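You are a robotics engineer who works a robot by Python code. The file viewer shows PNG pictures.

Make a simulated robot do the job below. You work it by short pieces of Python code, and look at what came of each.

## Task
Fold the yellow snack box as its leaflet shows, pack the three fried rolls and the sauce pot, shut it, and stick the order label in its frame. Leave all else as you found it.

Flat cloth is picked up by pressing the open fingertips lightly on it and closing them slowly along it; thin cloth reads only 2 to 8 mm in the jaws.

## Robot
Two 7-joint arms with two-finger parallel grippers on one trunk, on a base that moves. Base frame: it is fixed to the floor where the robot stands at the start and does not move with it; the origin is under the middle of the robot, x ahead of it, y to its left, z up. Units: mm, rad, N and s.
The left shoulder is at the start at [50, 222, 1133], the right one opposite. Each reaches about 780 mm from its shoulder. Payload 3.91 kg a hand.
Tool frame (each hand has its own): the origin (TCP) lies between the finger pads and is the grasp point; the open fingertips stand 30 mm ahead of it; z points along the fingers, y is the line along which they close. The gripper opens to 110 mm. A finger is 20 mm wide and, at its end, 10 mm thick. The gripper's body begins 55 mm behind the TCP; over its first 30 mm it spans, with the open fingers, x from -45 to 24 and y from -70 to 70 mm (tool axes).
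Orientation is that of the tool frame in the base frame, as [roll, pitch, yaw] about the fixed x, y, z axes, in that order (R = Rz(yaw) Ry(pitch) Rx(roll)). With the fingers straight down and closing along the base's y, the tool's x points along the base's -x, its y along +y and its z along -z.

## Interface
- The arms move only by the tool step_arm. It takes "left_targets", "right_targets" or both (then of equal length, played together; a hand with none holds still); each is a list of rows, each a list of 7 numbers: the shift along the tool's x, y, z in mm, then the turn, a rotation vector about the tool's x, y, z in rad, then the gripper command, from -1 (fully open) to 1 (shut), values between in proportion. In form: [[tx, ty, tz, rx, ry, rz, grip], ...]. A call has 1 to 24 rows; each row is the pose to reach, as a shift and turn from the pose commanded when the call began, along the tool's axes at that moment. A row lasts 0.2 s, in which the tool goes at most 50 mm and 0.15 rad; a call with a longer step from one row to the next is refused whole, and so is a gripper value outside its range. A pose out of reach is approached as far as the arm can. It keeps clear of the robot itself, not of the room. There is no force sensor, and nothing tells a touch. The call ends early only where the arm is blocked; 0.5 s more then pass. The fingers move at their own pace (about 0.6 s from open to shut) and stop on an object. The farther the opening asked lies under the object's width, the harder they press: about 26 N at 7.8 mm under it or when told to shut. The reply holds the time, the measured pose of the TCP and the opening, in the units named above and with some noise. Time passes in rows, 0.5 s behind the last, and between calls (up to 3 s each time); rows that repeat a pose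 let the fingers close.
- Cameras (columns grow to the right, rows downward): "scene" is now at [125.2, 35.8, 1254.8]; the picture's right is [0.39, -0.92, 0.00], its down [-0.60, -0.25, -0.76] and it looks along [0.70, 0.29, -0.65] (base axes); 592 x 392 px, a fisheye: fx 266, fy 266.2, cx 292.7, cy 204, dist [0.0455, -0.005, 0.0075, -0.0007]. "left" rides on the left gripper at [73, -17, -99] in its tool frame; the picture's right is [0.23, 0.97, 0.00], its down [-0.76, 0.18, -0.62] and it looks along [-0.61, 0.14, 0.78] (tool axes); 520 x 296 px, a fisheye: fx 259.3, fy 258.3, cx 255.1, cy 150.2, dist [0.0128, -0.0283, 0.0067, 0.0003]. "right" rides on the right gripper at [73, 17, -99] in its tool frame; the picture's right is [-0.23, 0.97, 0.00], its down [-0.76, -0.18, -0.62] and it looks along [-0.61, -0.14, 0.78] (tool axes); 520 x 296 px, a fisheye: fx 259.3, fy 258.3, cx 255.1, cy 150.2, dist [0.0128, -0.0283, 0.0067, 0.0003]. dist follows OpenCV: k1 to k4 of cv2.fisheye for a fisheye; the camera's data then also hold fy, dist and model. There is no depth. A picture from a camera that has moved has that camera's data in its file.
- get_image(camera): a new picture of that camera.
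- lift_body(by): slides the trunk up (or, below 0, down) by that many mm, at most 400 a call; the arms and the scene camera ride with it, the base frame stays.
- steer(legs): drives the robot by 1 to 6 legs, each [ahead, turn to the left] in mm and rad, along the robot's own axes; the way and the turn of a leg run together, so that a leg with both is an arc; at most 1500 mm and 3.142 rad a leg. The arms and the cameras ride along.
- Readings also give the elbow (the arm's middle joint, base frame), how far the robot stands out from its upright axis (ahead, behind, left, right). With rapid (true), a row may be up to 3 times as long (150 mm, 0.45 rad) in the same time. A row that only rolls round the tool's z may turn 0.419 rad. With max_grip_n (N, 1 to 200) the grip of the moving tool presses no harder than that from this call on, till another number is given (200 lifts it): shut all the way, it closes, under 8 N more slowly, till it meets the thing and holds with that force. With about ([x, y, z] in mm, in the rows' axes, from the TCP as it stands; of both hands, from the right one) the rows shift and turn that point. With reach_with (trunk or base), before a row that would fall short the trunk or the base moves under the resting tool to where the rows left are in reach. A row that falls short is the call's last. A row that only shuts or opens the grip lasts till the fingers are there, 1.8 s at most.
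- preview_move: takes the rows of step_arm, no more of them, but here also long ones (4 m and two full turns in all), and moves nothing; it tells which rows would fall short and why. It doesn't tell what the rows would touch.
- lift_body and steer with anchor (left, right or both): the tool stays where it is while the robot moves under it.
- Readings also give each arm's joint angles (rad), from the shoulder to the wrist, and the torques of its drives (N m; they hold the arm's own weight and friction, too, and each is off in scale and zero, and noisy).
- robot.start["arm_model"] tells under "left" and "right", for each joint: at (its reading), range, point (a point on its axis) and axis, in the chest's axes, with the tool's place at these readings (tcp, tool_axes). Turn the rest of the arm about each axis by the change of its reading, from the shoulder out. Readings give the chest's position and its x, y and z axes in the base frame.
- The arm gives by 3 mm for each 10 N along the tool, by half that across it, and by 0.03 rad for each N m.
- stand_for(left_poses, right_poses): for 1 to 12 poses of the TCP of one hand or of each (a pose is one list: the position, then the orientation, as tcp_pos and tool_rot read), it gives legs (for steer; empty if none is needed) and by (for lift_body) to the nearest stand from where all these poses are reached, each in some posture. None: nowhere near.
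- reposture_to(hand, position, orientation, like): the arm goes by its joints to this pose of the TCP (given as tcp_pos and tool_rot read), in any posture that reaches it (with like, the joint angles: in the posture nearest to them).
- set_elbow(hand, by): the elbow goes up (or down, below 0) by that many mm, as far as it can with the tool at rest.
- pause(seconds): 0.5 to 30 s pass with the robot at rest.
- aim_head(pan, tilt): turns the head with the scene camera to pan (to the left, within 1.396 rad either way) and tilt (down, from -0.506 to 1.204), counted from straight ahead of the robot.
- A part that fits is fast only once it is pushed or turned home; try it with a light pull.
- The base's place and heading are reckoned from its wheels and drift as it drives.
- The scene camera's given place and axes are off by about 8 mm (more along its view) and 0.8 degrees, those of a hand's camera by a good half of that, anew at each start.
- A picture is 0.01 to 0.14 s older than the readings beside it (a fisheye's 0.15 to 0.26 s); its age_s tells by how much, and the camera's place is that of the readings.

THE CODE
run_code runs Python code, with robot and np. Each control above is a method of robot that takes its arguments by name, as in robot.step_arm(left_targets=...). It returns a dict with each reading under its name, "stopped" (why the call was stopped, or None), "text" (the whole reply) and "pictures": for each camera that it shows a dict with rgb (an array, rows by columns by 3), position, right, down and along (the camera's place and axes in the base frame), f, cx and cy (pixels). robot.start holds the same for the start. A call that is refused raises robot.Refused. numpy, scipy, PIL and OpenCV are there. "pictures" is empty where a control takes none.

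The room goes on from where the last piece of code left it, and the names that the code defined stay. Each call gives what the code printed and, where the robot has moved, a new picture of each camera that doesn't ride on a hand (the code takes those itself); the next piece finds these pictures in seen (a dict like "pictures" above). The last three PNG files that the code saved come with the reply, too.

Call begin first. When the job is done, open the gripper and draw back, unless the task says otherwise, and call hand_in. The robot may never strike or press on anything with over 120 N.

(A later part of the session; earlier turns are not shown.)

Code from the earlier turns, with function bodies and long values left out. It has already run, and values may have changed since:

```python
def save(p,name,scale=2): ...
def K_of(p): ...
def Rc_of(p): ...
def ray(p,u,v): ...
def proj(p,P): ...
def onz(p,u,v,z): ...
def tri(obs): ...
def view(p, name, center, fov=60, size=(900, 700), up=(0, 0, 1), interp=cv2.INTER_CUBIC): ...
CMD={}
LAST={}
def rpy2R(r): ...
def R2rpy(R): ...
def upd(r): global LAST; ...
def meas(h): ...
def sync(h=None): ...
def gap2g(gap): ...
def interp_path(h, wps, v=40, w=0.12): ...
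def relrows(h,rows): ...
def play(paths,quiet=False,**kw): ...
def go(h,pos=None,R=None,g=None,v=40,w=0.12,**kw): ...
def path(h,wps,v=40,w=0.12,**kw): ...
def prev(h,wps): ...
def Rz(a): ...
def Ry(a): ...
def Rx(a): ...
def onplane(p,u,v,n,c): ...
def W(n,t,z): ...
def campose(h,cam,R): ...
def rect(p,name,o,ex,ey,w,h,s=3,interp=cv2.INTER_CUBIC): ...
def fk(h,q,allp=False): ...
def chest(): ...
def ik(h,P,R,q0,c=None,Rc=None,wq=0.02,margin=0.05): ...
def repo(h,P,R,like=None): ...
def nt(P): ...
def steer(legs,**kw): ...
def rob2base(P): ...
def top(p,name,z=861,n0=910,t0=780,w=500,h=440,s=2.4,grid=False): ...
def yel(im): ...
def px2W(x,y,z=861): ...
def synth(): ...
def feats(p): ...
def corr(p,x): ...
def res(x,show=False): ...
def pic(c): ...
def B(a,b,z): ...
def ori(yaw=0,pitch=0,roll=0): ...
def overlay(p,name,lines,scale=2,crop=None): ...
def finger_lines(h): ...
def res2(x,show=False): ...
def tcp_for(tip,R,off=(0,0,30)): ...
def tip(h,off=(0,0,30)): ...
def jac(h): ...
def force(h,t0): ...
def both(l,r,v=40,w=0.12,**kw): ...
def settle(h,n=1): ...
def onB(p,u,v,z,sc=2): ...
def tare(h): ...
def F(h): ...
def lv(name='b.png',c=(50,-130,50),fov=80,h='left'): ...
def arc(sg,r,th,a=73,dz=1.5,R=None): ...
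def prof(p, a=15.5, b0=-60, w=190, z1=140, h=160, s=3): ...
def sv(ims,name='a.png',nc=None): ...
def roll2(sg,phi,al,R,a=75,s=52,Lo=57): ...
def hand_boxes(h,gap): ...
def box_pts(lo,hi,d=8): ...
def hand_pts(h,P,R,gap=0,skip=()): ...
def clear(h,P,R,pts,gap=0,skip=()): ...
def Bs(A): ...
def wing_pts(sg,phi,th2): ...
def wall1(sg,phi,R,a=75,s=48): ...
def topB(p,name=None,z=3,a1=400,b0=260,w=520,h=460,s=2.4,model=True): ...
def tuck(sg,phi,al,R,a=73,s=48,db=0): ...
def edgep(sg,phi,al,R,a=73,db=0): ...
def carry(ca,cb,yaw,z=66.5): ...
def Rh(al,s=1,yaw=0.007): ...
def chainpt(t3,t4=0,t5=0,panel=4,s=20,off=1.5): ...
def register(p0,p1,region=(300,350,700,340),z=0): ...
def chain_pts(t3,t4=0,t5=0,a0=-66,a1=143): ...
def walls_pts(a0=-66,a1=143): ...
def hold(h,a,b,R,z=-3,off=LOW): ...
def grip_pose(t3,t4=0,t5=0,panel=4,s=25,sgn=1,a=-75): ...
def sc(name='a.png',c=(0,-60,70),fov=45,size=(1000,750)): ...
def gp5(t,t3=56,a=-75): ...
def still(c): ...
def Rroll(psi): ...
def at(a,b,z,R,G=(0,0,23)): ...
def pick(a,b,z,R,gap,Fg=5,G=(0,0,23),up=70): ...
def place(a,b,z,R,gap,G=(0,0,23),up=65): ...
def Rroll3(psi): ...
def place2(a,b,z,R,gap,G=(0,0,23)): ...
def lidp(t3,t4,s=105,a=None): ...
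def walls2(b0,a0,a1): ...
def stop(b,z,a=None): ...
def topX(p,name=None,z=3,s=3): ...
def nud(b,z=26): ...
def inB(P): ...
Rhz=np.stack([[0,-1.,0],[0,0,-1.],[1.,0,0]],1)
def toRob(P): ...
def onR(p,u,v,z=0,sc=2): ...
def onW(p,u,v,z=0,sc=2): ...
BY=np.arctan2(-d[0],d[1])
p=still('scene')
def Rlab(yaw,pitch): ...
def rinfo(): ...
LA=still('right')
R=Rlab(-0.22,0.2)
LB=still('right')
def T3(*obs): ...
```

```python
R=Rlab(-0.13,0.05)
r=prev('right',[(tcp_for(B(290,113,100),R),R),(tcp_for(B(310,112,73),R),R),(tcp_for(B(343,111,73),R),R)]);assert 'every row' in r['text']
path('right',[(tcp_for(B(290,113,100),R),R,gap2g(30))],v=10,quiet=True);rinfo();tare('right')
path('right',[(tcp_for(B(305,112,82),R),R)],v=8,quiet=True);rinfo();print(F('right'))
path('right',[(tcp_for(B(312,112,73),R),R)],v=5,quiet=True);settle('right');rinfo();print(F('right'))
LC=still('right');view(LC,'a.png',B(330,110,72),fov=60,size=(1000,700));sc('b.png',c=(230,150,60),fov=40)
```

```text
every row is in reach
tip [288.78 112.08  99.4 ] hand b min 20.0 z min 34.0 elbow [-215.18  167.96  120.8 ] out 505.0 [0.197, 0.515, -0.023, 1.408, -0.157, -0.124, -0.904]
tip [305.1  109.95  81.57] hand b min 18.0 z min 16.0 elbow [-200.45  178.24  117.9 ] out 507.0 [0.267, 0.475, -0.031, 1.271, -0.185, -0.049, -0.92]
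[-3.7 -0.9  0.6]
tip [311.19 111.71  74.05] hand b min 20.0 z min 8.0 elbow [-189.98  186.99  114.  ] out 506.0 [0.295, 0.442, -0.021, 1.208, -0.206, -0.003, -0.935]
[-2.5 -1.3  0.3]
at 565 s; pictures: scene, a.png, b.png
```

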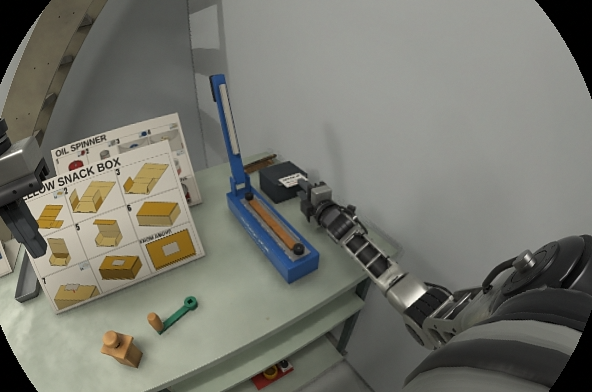

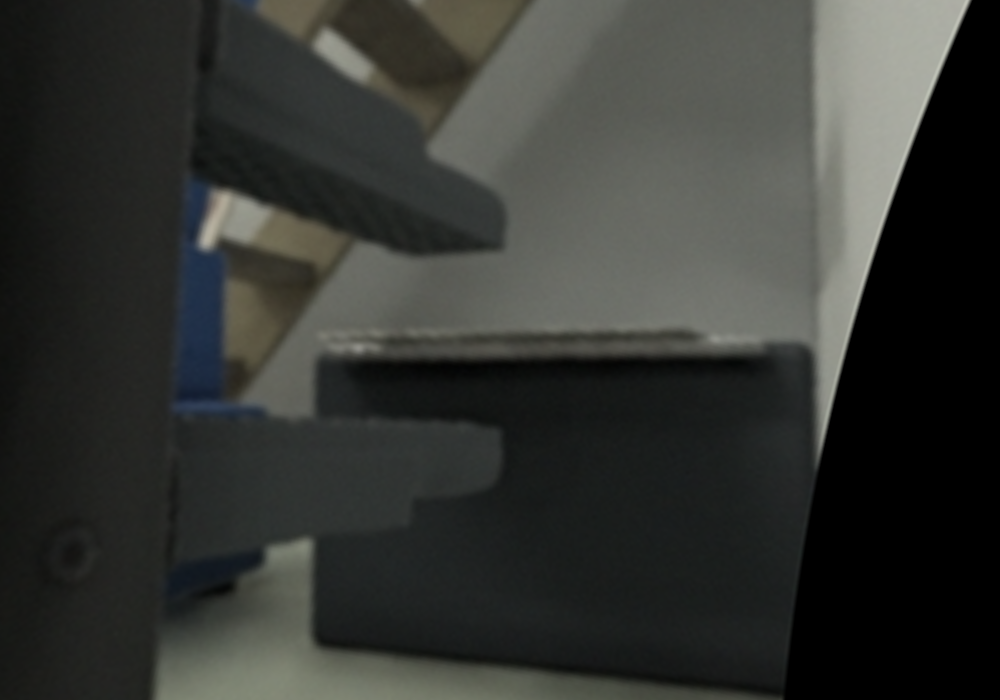

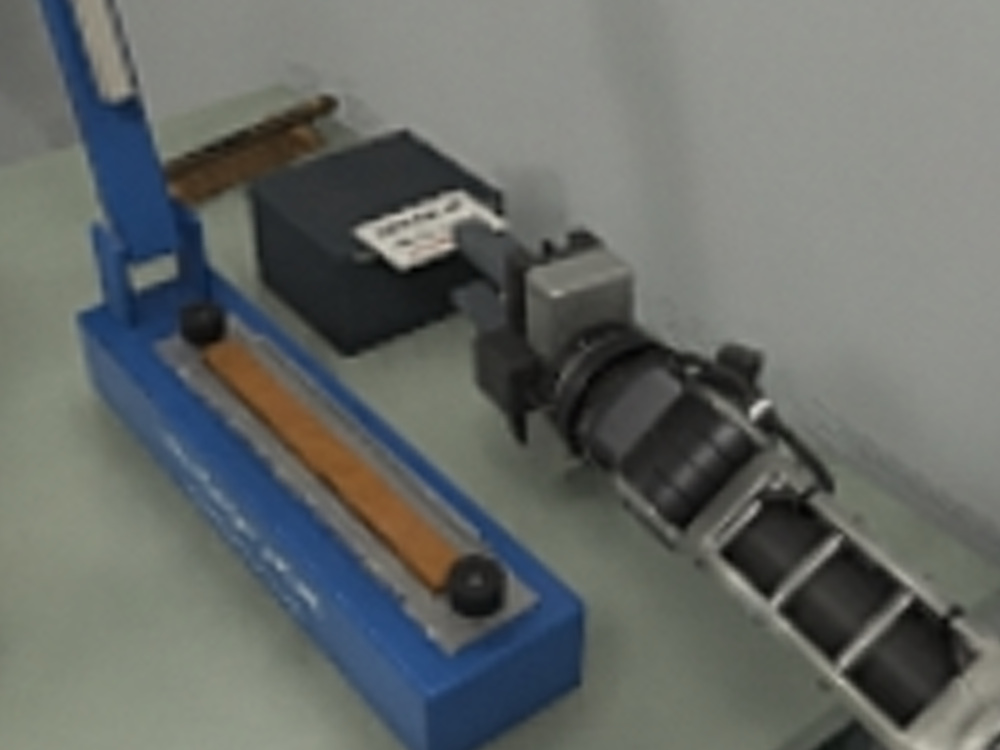

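```python
go('right',tcp_for(B(328,110,73.5),R),R,v=6,quiet=True);tare('right');print(tip('right'))
for a in (336,343):
    go('right',tcp_for(B(a,109,73.5),R),R,v=4,quiet=True);print(tip('right'),F('right'))
i1=view(still('right'),None,B(340,110,72),fov=50,size=(750,500))
go('right',g=gap2g(8),quiet=True,max_grip_n=10);go('right',g=1,quiet=True,max_grip_n=10);print(LAST['right_finger_gap'],tip('right'),F('right'))
i2=view(still('right'),None,B(340,110,72),fov=50,size=(750,500));sv([i1,i2]);sc('b.png',c=(330,110,70),fov=22)
```

```text
[328.14 110.4   74.55]
[335.19 108.89  73.55] [-0.3  0.3  0. ]
[343.21 108.26  74.75] [-2.   0.3  0.4]
0.0 [343.97 109.11  75.7 ] [-1.8  0.4  2.6]
at 571 s; pictures: scene, a.png, b.png
```

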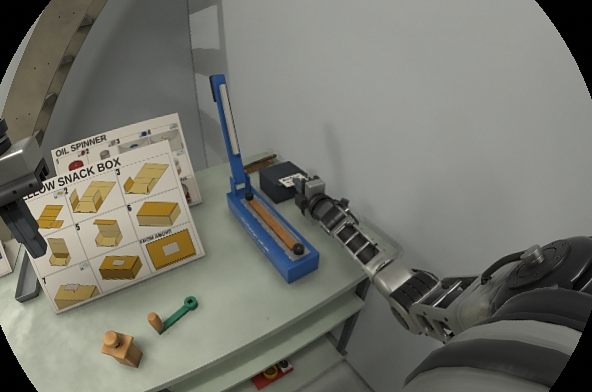

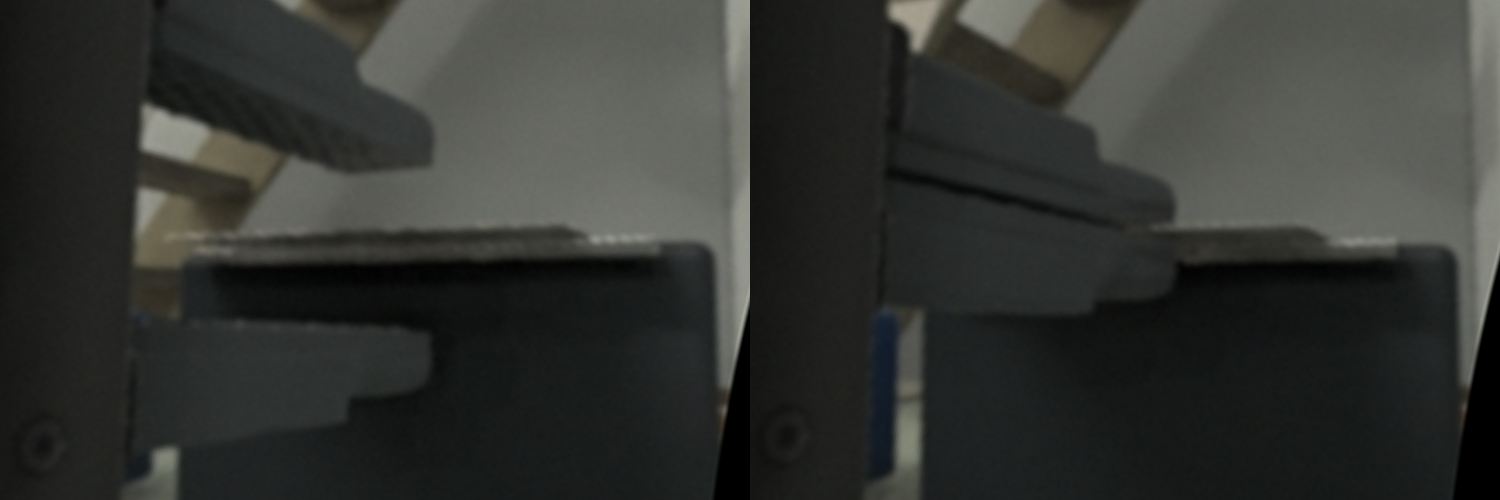

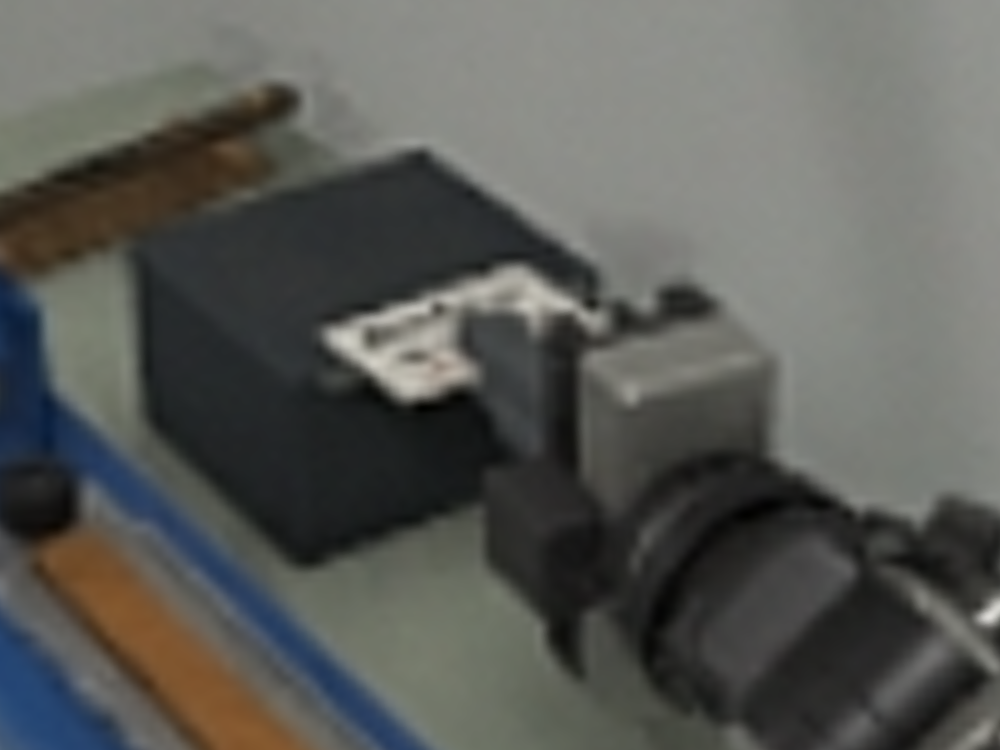

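```python
ims=[]
for a,z in [(343,77),(341,80),(335,84),(315,92)]:
    go('right',tcp_for(B(a,109,z),R),R,v=3,quiet=True);f=F('right');print(tip('right'),f,LAST['right_finger_gap'])
    ims.append(view(still('scene'),None,B(345,110,70),fov=18,size=(480,400)))
    if np.linalg.norm(f)>10: break
sv(ims);view(pic('right'),'b.png',B(320,110,85),fov=60,size=(900,500))
```

```text
[342.11 109.52  76.54] [-3.4  1.4  0.6] 0.0
[340.84 109.83  81.38] [ 1.6  0.6 -0.3] 0.0
[334.49 109.73  84.98] [ 2.5  1.3 -0.6] 0.0
[315.91 108.9   91.68] [ 5.5  1.  -1.2] 0.0
at 577 s; pictures: scene, a.png, b.png
```

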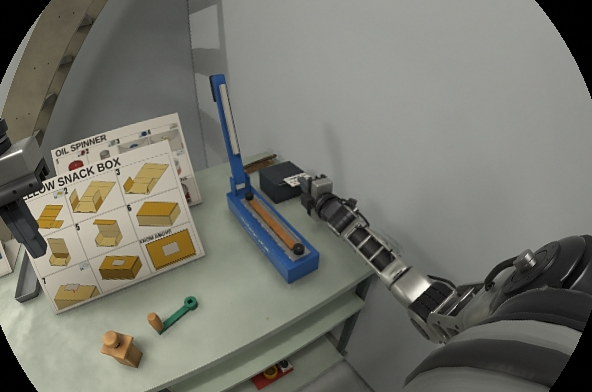

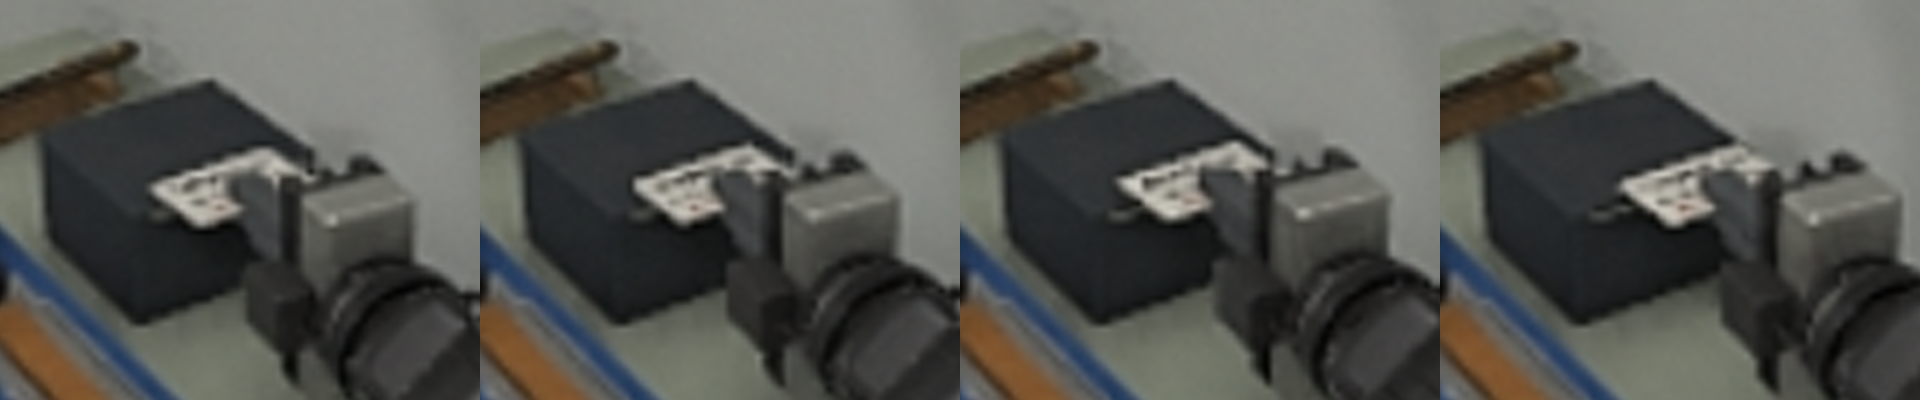

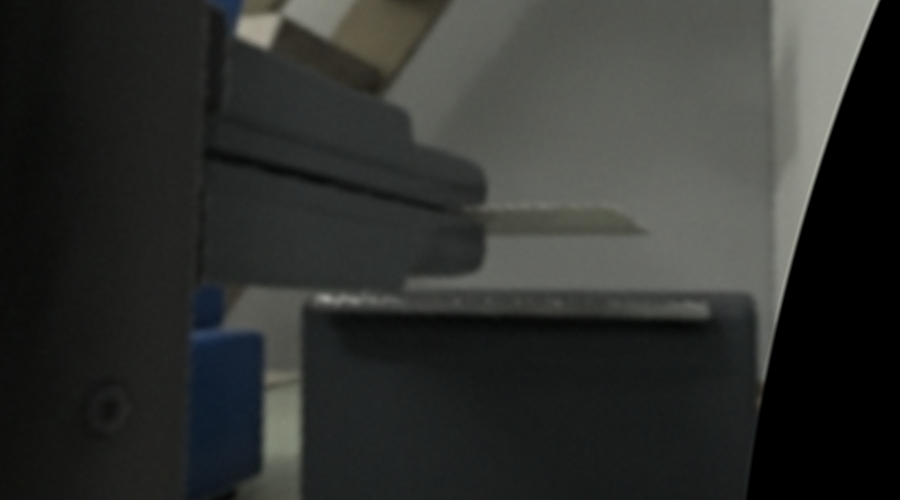

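```python
for P_,R_ in [(B(260,118,125),R),(B(230,160,175),Rlab(-0.13,0.1)),(B(170,250,195),Rlab(-0.05,0.05)),(B(100,355,200),Rlab(0,0))]:
    go('right',P_,R_,v=20,quiet=True);rinfo()
    if LAST['stands out'][3]>505 and inB(LAST['right_elbow'])[1]<120:
        upd(robot.set_elbow(hand='right',by=-30));sync('right');rinfo()
upd(robot.aim_head(pan=-0.5,tilt=0.65))
print(LAST['stands out']);sc('a.png',c=(130,355,200),fov=30)
```

```text
tip [288.37 116.57 122.38] hand b min 25.0 z min 56.0 elbow [-217.03  157.37  122.5 ] out 502.0 [0.201, 0.552, -0.042, 1.477, -0.15, -0.192, -0.869]
tip [258.24 155.97 170.35] hand b min 63.0 z min 109.0 elbow [-236.93  139.17  127.8 ] out 462.0 [0.124, 0.625, -0.065, 1.806, -0.087, -0.49, -0.86]
tip [197.95 248.81 192.68] hand b min 146.0 z min 127.0 elbow [-277.55  179.08  102.3 ] out 424.0 [-0.044, 0.48, -0.079, 2.136, -0.22, -0.606, -0.908]
tip [128.16 354.2  200.19] hand b min 247.0 z min 130.0 elbow [-334.48  258.37   75.9 ] out 336.0 [-0.222, 0.208, -0.278, 2.356, -0.564, -0.635, -0.963]
[467.0, 293.0, 441.0, 337.0]
at 584 s; pictures: scene, a.png
```

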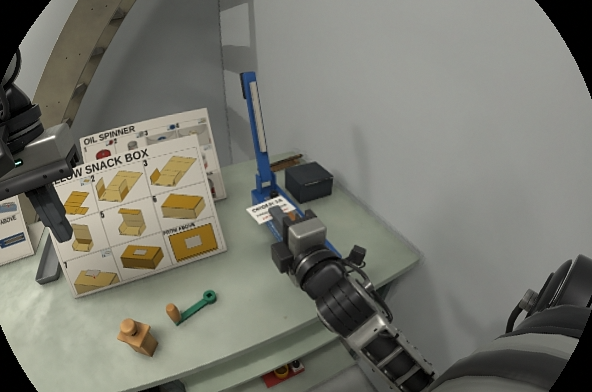

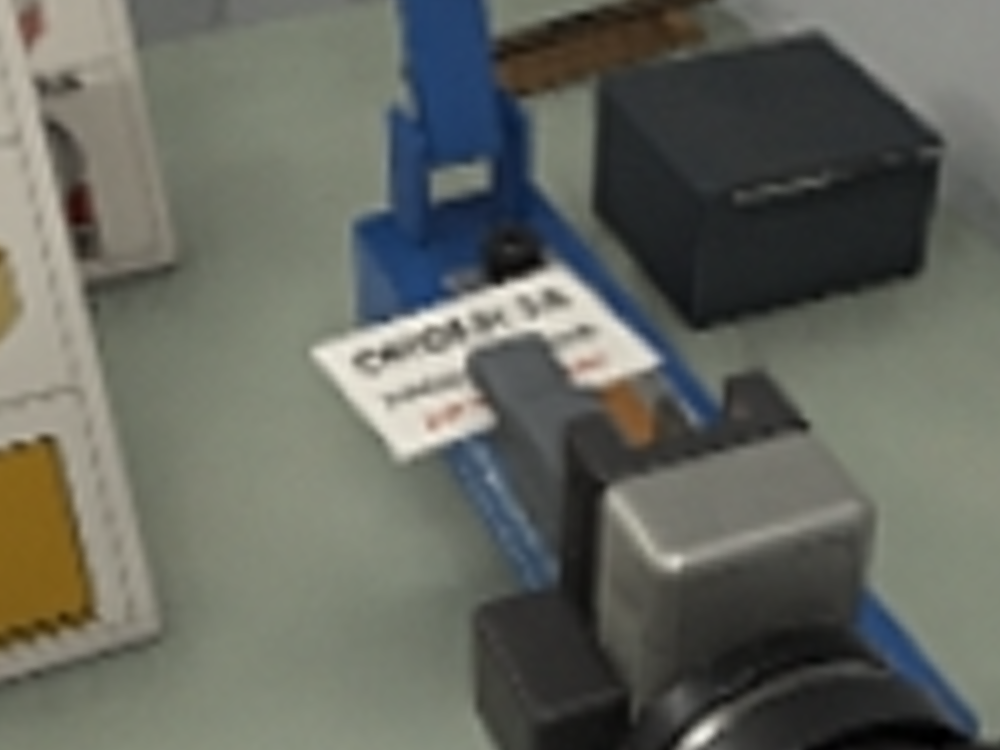

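```python
upd(robot.aim_head(pan=-0.4,tilt=0.6))
steer([[-120,0],[0,1.53],[350,0]])
p=pic('scene');save(p,'a.png');print(LAST['right_finger_gap'],LAST['stands out'])
```

```text
None robot n,t [ 49.5  286.64] hd-TH 1.469 time 591.9
0.0 [467.0, 293.0, 442.0, 336.0]
at 592 s; pictures: scene, a.png
```

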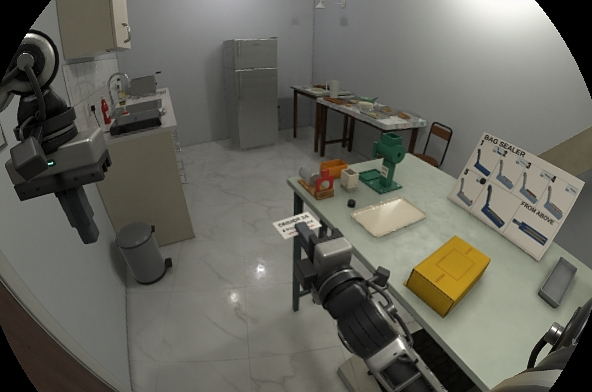

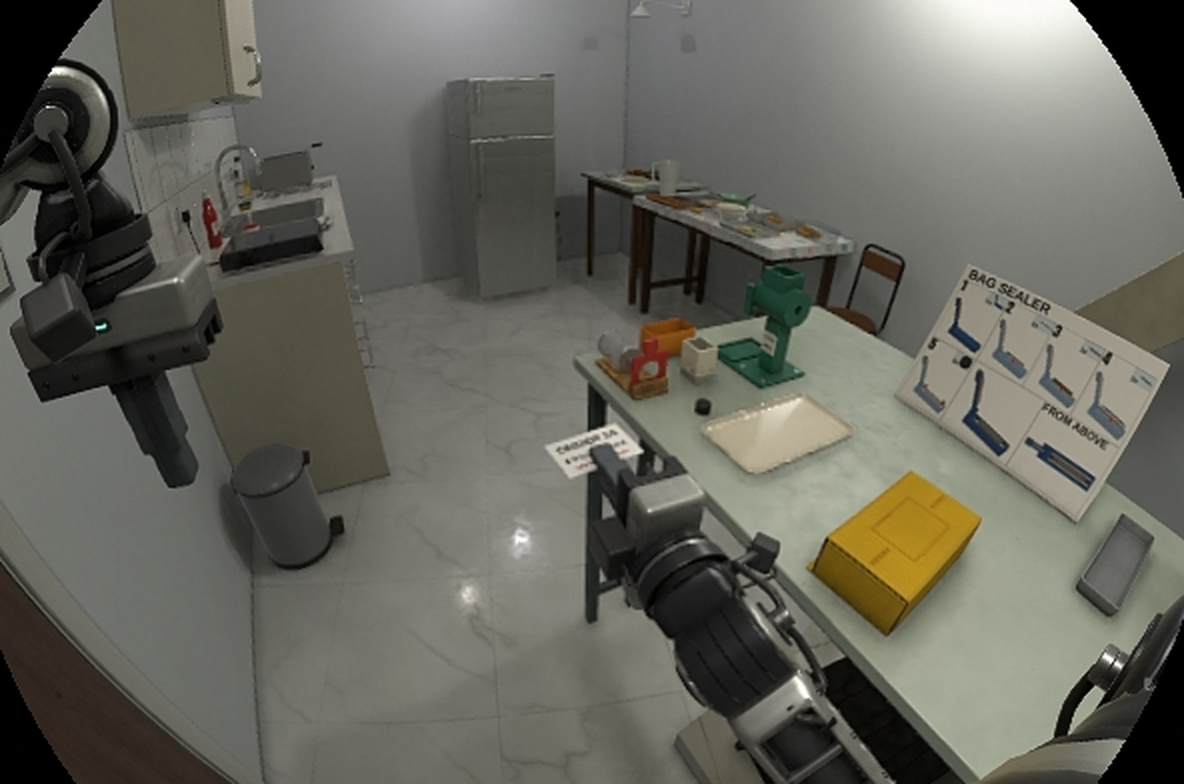

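```python
E=np.array([onR(p,*uv) for uv in [(574,358),(740,531),(880,672),(990,772)]]);print(E,np.polyfit(E[:,0],E[:,1],1))
print('box centre',onR(p,910,527,65))
```

```text
[[ 982.23 -356.5   859.71]
 [ 474.72 -391.2   859.61]
 [ 225.87 -416.17  859.56]
 [  64.85 -443.56  859.53]] [   0.09 -441.46]
box centre [ 337.43 -546.83  924.58]
at 592 s; pictures: none, as the robot has not moved
```

```python
steer([[0,0.05],[335,0],[0,-1.52]])
upd(robot.aim_head(pan=0.0,tilt=0.7));p=still('scene');save(p,'a.png');print(LAST['right_finger_gap'])
```

```text
None robot n,t [ 61.78 623.59] hd-TH 0.064 time 598.2
0.0
at 600 s; pictures: scene, a.png
```

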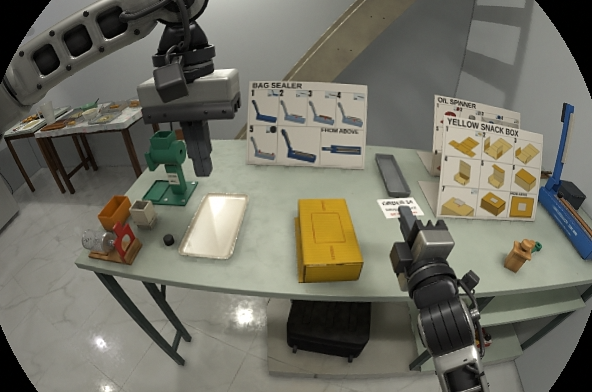

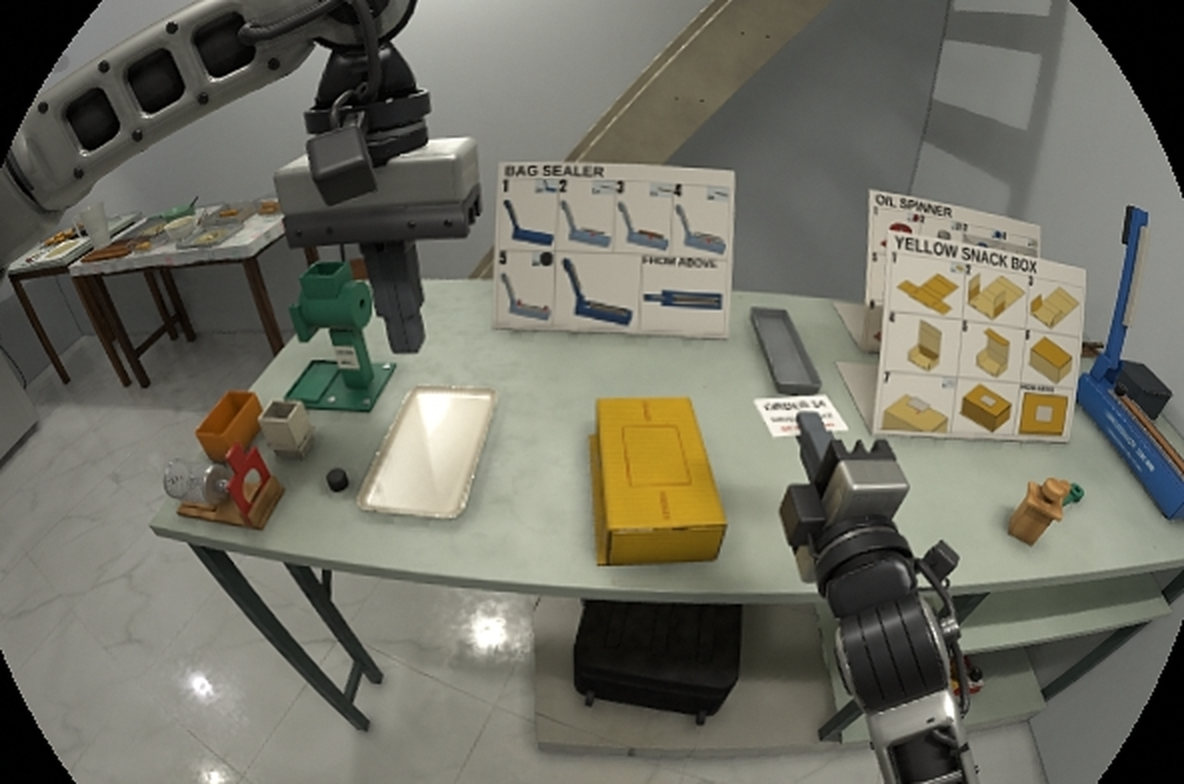

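```python
import inspect
p=still('scene'); save(p,'s.png',2)
print(rinfo())
```

```text
tip [  72.13 1062.74  200.58] hand b min 945.0 z min 130.0 elbow [-381.53  938.06   77.8 ] out 338.0 [-0.223, 0.211, -0.276, 2.358, -0.56, -0.634, -0.962]
None
at 600 s; pictures: scene, s.png
```

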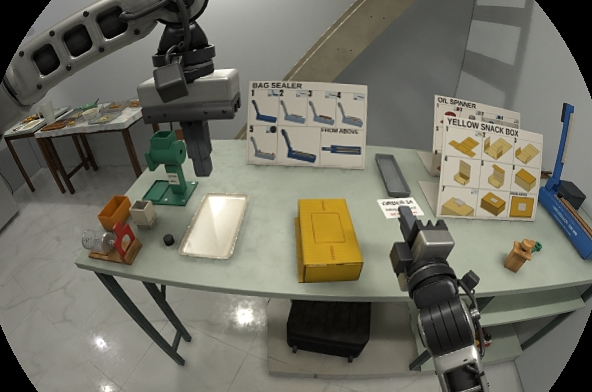

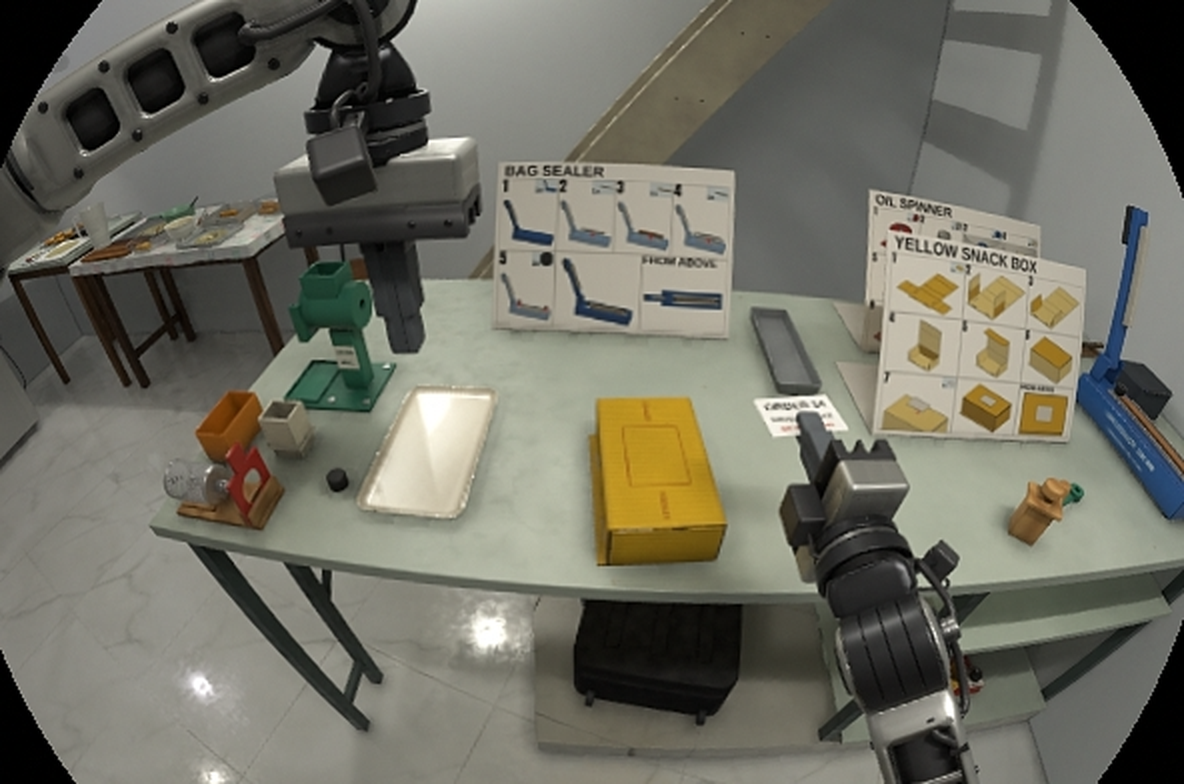

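```python
E=[onW(p,u,v,0) for u,v in[(300,556),(600,591),(780,595)]]
print([toRob(e).round(0) for e in E])
d=E[0]-E[2];BY=np.arctan2(d[1],d[0])-np.pi/2
c,Rc=chest();hd=np.arctan2(Rc[1,0],Rc[0,0]);print('BY',BY,'hd',hd)
nv=Rz(BY)@np.array([1,0,0.]);BO=c+nv*((E[1]-c)@nv);BO[2]=0
print('chest in B',inB(c))
for u,v in[(597,399),(691,398),(725,527),(609,532)]: print(onB(p,u,v,65.5).round(1))
topB(p,'t.png',z=65.5,a1=420,b0=330,w=660,h=480,s=1.8,model=False)
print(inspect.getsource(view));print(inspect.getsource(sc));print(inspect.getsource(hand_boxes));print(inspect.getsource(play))
view(p,'l.png',(490,190),36,900)
```

```text
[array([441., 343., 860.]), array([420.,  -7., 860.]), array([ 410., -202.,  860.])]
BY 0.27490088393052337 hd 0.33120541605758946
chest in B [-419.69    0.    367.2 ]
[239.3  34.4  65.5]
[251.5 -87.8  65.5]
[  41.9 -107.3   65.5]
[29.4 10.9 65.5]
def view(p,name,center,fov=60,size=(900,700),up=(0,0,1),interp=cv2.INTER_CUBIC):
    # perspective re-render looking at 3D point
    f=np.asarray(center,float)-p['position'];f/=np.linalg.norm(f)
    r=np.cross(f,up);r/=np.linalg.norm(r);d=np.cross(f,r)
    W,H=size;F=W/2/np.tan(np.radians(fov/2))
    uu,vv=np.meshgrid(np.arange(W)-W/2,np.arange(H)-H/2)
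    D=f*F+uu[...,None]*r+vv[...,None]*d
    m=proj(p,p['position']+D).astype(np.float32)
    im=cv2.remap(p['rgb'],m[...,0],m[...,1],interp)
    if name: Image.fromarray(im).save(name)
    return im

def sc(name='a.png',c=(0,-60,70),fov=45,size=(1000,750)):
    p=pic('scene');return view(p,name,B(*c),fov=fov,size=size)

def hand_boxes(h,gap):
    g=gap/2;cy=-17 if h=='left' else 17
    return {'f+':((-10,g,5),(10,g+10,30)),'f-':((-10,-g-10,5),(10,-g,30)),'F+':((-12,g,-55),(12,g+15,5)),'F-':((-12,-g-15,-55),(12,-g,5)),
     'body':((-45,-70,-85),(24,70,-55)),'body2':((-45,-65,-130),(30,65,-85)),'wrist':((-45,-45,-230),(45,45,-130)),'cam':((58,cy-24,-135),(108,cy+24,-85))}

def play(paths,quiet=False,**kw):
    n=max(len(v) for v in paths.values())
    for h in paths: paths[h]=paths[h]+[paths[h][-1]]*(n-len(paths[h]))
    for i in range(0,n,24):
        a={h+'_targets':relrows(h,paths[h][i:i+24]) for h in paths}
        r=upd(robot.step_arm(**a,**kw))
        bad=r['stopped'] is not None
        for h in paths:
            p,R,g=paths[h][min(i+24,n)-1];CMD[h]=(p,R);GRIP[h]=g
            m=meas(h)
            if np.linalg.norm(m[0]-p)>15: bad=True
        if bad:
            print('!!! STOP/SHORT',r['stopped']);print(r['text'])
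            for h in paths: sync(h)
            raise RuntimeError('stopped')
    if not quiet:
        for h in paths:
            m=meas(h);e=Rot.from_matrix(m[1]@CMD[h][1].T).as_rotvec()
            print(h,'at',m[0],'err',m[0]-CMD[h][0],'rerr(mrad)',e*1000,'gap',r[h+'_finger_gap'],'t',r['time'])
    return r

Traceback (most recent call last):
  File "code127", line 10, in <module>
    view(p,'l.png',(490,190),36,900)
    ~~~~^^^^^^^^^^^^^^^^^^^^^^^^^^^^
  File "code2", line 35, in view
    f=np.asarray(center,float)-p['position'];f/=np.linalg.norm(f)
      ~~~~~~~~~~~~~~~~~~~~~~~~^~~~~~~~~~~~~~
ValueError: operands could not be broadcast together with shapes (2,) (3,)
at 600 s; pictures: t.png
```

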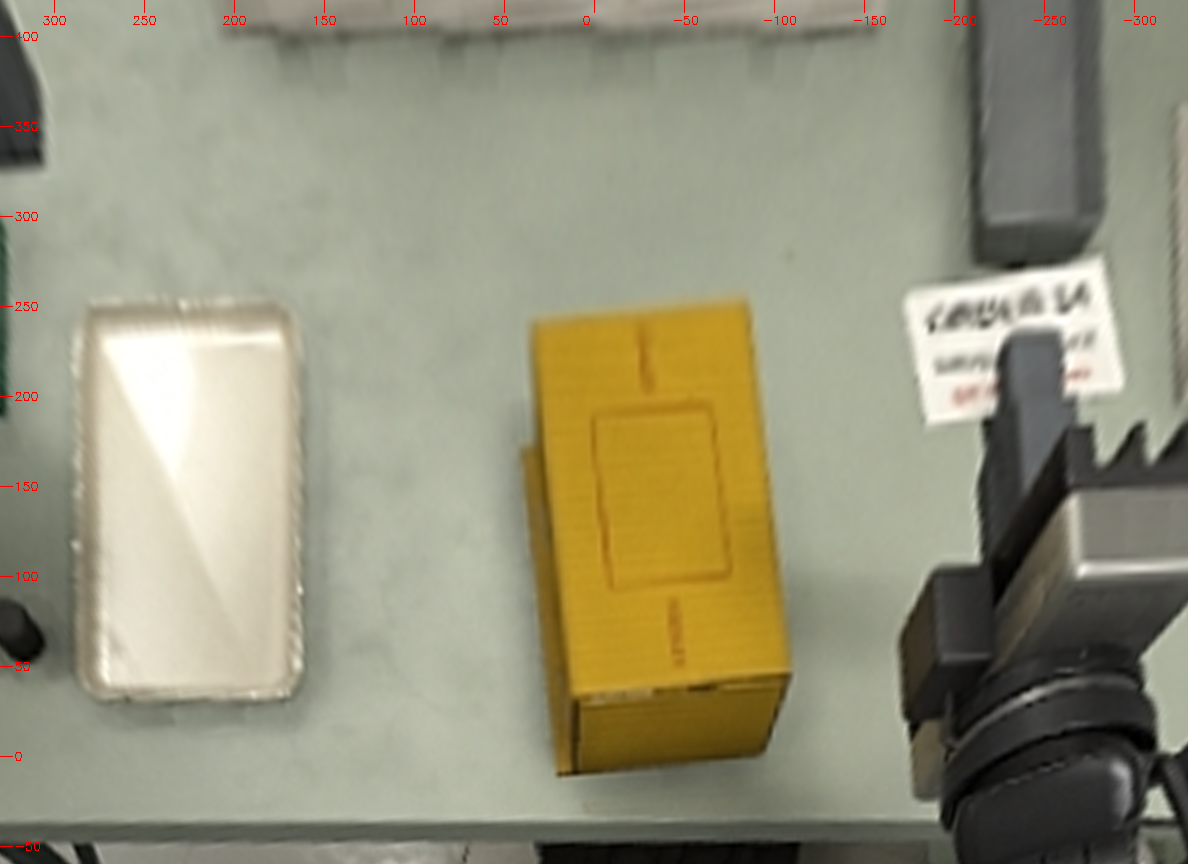

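```python
for h in('left','right'):
    P,R=meas(h)[:2];print(h,inB(P).round(1),(Rz(-BY)@R).round(2).tolist(),LAST[h+'_joint_angles'] if h+'_joint_angles' in LAST else '')
print(LAST.keys())
topB(p,'t.png',z=0,a1=520,b0=420,w=1050,h=600,s=1.2,model=False)
view(p,'l.png',onW(p,990,370,90),fov=30,size=(900,800))
r=prev('right',[(B(-10,-340,230),Rlab(0,0))]);print(r['text'])
```

```text
left [ -8.1 154.9 328.6] [[-1.0, -0.06, 0.0], [-0.06, 1.0, -0.0], [-0.0, -0.0, -1.0]] 
right [  27.1 -157.1  200.5] [[0.05, 0.0, 1.0], [-1.0, -0.0, 0.05], [0.0, -1.0, 0.0]] 
dict_keys(['stopped', 'text', 'time', 'left_tcp_pos', 'left_tool_rot', 'left_finger_gap', 'left_joint angles', 'left_joint torques', 'left_elbow', 'right_tcp_pos', 'right_tool_rot', 'right_finger_gap', 'right_joint angles', 'right_joint torques', 'right_elbow', 'trunk travel left (down, up)', 'robot x, y, heading', 'stands out', 'chest position', 'chest axes', 'head pan, tilt', 'pictures'])
every row is in reach
every row is in reach
at 600 s; pictures: scene, t.png, l.png
```

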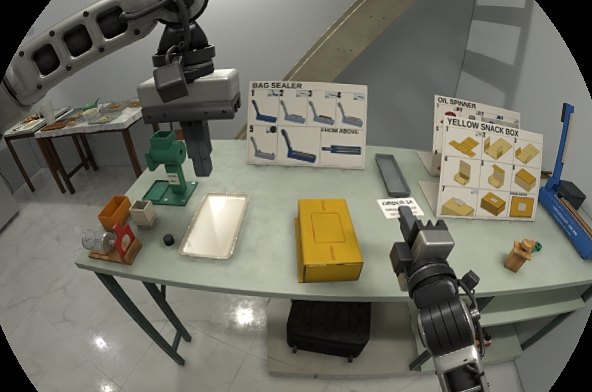

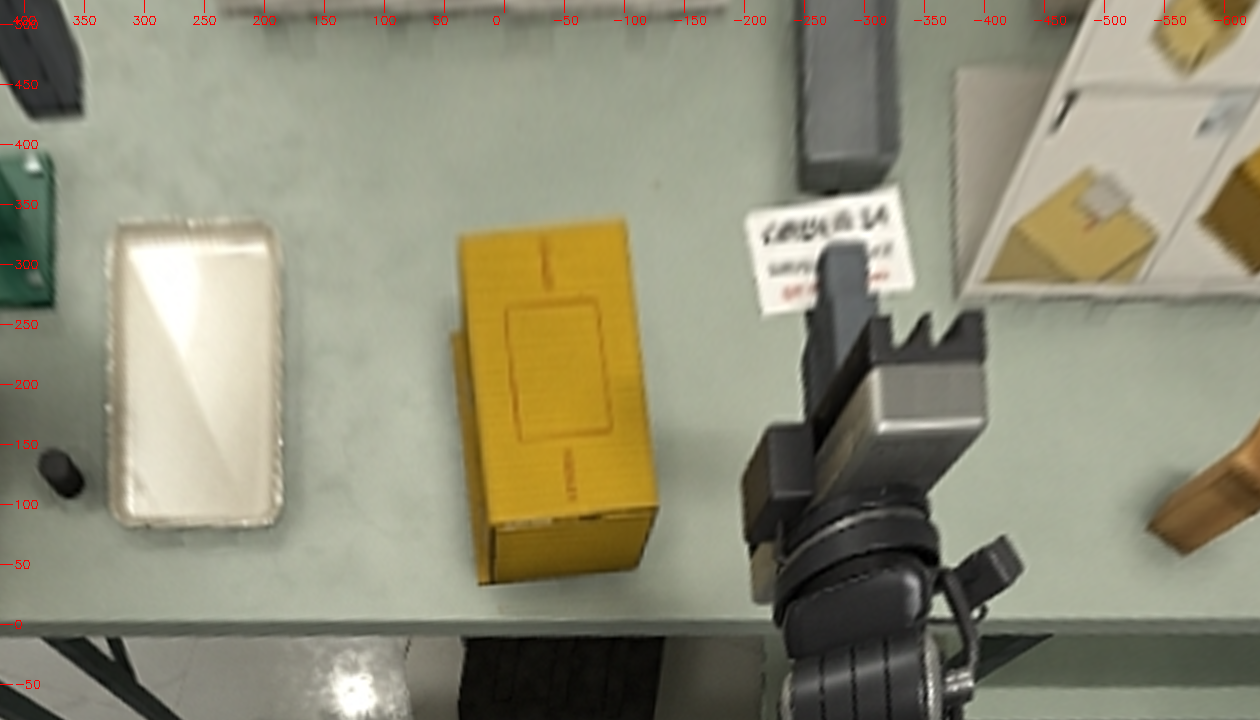

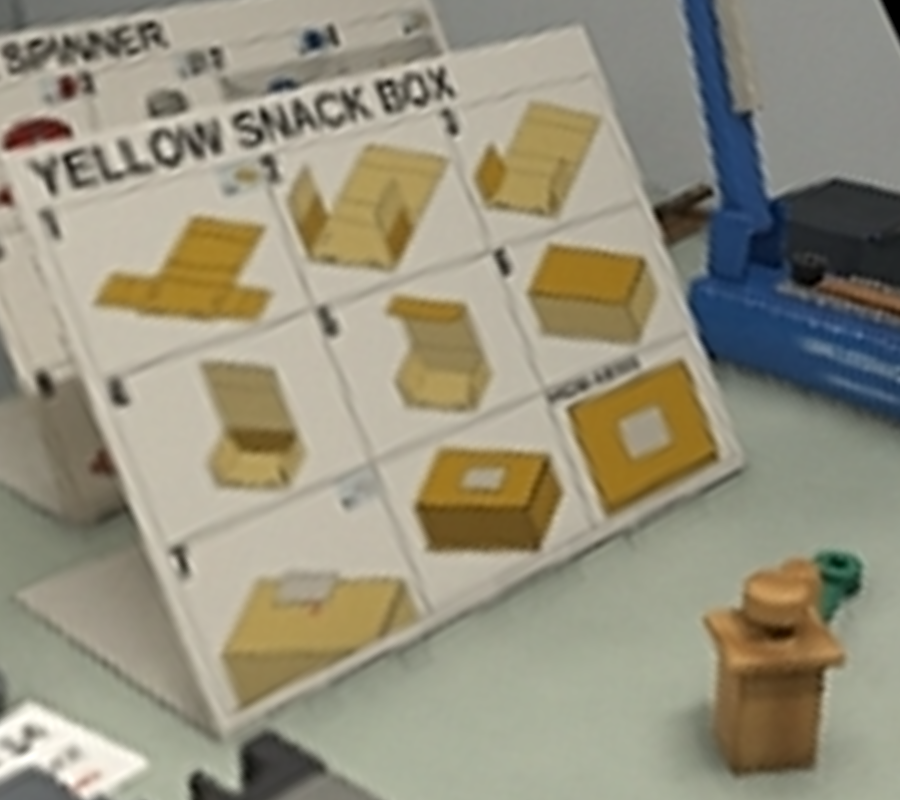

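```python
go('right',B(0,-330,235),Rlab(0,0),v=30)
def boxf(C,ang):
    u=np.array([np.cos(ang),np.sin(ang)]);f=np.array([-u[1],u[0]]);C=np.array(C,float)
    return lambda x,y,z:B(*(C+x*u+y*f),z)
bx=boxf((140.5,-37.5),0.102)
R=ori(0.102)
pv=bx(150,0,0)
def arc(P0,R0,pv,a): return pv+Rz(a)@(P0-pv),Rz(a)@R0
P0=tcp_for(bx(-88,95,32),R);P1=tcp_for(bx(-88,74,32),R)
prev('left',[(P0+[0,0,100],R),(P0,R),(P1,R)]+[arc(P1,R,pv,a) for a in(.2,.4,.6,.8)])
path('left',[(P0+[0,0,110],R),(P0+[0,0,50],R)])
p=still('scene');view(p,'a.png',B(130,-30,60),fov=55,size=(1000,750))
q=pic('left');save(q,'h.png',2)
```

```text
right at [ 389.9  412.6 1095.3] err [-1.11 -1.22  0.8 ] rerr(mrad) [ 1.18 -0.49  0.9 ] gap 0.0 t 602.2
left hand would fall short: row 7 (row 7: joint 2 at its end (1 is at the shoulder); short by 50.0 mm and 0.209 rad; no clear posture reaches the last pose from here; it does with the base 100.0 mm ahead and 0.0 to the left and the trunk moved by -150.0; it does with the tool turned by [-0.209, -0.489, 0.0] rad about the base axes; with reach_with the robot looks for a place from which the rows are in reach)
left at [329.1 787.6 973. ] err [-0.95 -1.82  1.5 ] rerr(mrad) [ 0.18 -2.08 -1.31] gap 0.0 t 604.1
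at 605 s; pictures: scene, a.png, h.png
```

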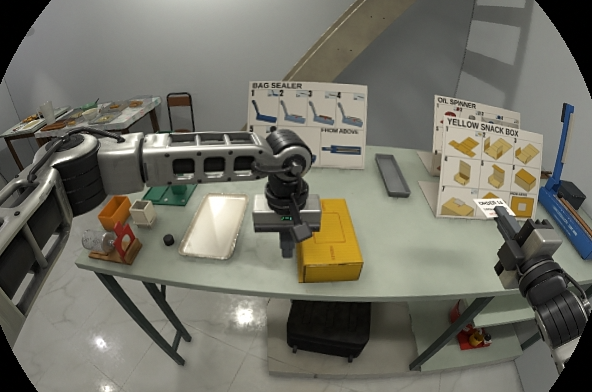

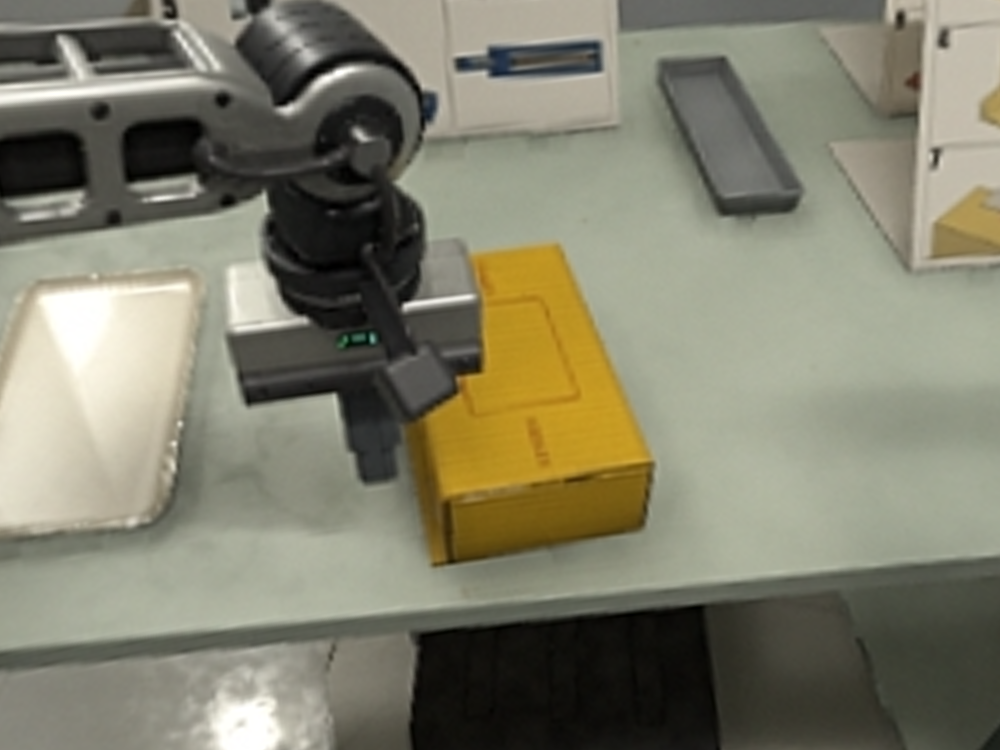

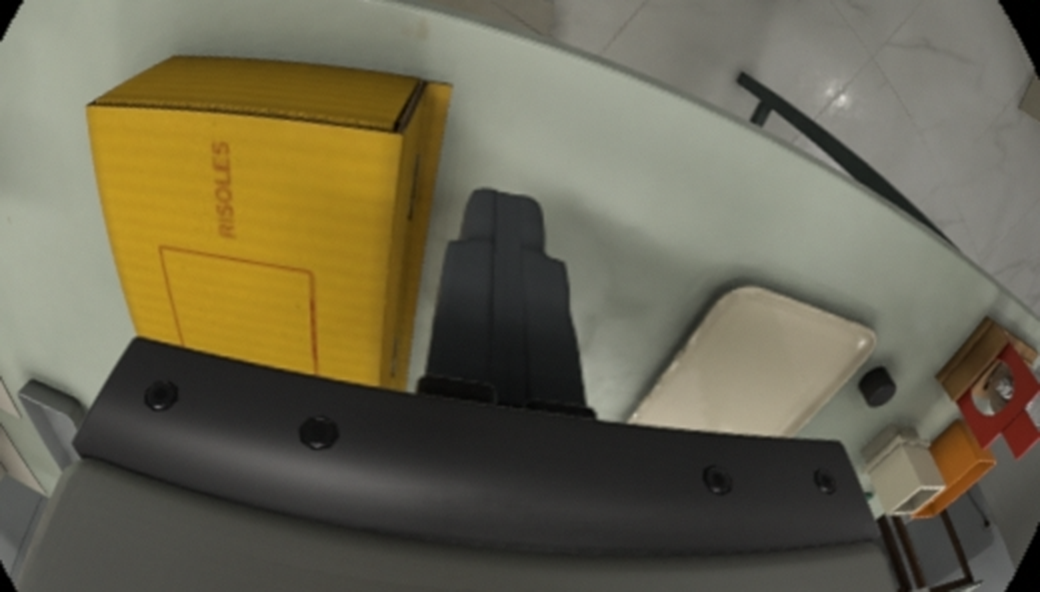

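```python
go('left',CMD['left'][0]+[0,0,70],quiet=True)
for h in('left','right'): print(h,LAST[h+'_joint angles'],[j['range'] for j in robot.start['arm_model'][h]['joints']] if 'joints' in robot.start['arm_model'][h] else robot.start['arm_model'][h].keys())
for (a,b,yw) in[(120,-40,0),(120,-40,.25),(120,-100,0),(120,-100,.25),(150,-60,.2)]:
    R=Rlab(yw-.13,.35);ed=B(a,b,66)+Rz(BY+yw)@np.array([26,0,0.]);P=ed-R@np.array([0,0,64.])
    print(a,b,yw);prev('right',[(P+[0,0,120],R),(P,R)])
    R=ori(yw,0,0);prev('left',[(tcp_for(ed,R)+[0,0,60],R),(tcp_for(ed,R),R)])
```

```text
left [1.642, 0.269, -1.651, 1.478, -1.497, 1.513, -1.894] dict_keys(['at', 'range', 'point', 'axis', 'slides', 'tcp', 'tool_axes'])
right [-0.578, 0.644, 0.379, 2.438, -0.084, -0.457, -0.761] dict_keys(['at', 'range', 'point', 'axis', 'slides', 'tcp', 'tool_axes'])
120 -40 0
every row is in reach
left hand would fall short: row 1, 2 (row 1: joint 2 at its end (1 is at the shoulder); short by 5.0 mm and 0.0 rad; no clear posture reaches the last pose from here; it does with the base 100.0 mm ahead and 0.0 to the left; it does with the tool turned by [0.14, -0.506, 0.0] rad about the base axes; with reach_with the robot looks for a place from which the rows are in reach)
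120 -40 0.25
every row is in reach
left hand would fall short: row 2 (row 2: joint 2 at its end (1 is at the shoulder); short by 50.0 mm and 0.0 rad; the last pose is in reach with the trunk moved by -50.0 mm; with reach_with the robot looks for a place from which the rows are in reach)
120 -100 0
every row is in reach
left hand would fall short: row 1, 2 (row 1: joint 2 at its end (1 is at the shoulder); short by 40.0 mm and 0.017 rad; no clear posture reaches the last pose from here; it does with the base 100.0 mm ahead and 0.0 to the left and the trunk moved by -150.0; it does with the tool turned by [-0.262, -0.454, 0.0] rad about the base axes; with reach_with the robot looks for a place from which the rows are in reach)
120 -100 0.25
every row is in reach
left hand would fall short: row 1, 2 (row 1: joint 2 at its end (1 is at the shoulder); short by 34.0 mm and 0.035 rad; no clear posture reaches the last pose from here; it does with the base 100.0 mm ahead and 0.0 to the left; it does with the tool turned by [-0.14, -0.506, 0.0] rad about the base axes; with reach_with the robot looks for a place from which the rows are in reach)
150 -60 0.2
every row is in reach
left hand would fall short: row 1, 2 (row 1: joint 2 at its end (1 is at the shoulder); short by 38.0 mm and 0.017 rad; no clear posture reaches the last pose from here; it does with the base 100.0 mm ahead and 0.0 to the left; it does with the tool turned by [-0.157, -0.506, 0.0] rad about the base axes; with reach_with the robot looks for a place from which the rows are in reach)
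at 605 s; pictures: scene
```

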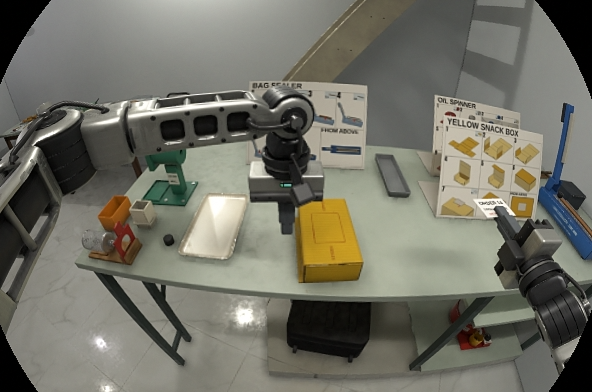

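```python
steer([[60,0],[0,-0.2]])
upd(robot.lift_body(by=-45));sync()
p=still('scene');save(p,'s.png',2)
topB(p,'t.png',z=65.5,a1=420,b0=330,w=660,h=480,s=1.8,model=False)
print(inB(chest()[0]),tip('left'));rinfo()
for (a,b,yw) in[(120,-40,0),(120,-100,0)]:
    R=Rlab(yw-.13,.35);ed=B(a,b,66)+Rz(BY+yw)@np.array([26,0,0.]);P=ed-R@np.array([0,0,64.])
    print(a,b,yw);prev('right',[(P+[0,0,120],R),(P,R)])
    R=ori(yw,0,0);prev('left',[(tcp_for(ed,R)+[0,0,60],R),(tcp_for(ed,R),R)])
```

```text
None robot n,t [123.61 625.77] hd-TH -0.131 time 607.2
[-357.6     3.89  321.8 ] [105.35 -39.93 106.9 ]
tip [  17.66 -408.49  191.19] hand b min -492.0 z min 121.0 elbow [-478.55 -390.69  118.1 ] out 477.0 [-0.579, 0.648, 0.38, 2.44, -0.084, -0.457, -0.757]
120 -40 0
right hand would fall short: row 1, 2 (row 1: joint 4 at its end (1 is at the shoulder); short by 336.0 mm and 0.314 rad; another posture of the arm reaches the last pose; with reach_with the robot looks for a place from which the rows are in reach)
every row is in reach
120 -100 0
right hand would fall short: row 1, 2 (row 1: joint 4 at its end (1 is at the shoulder); short by 278.0 mm and 0.314 rad; another posture of the arm reaches the last pose; with reach_with the robot looks for a place from which the rows are in reach)
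every row is in reach
at 609 s; pictures: scene, s.png, t.png
```

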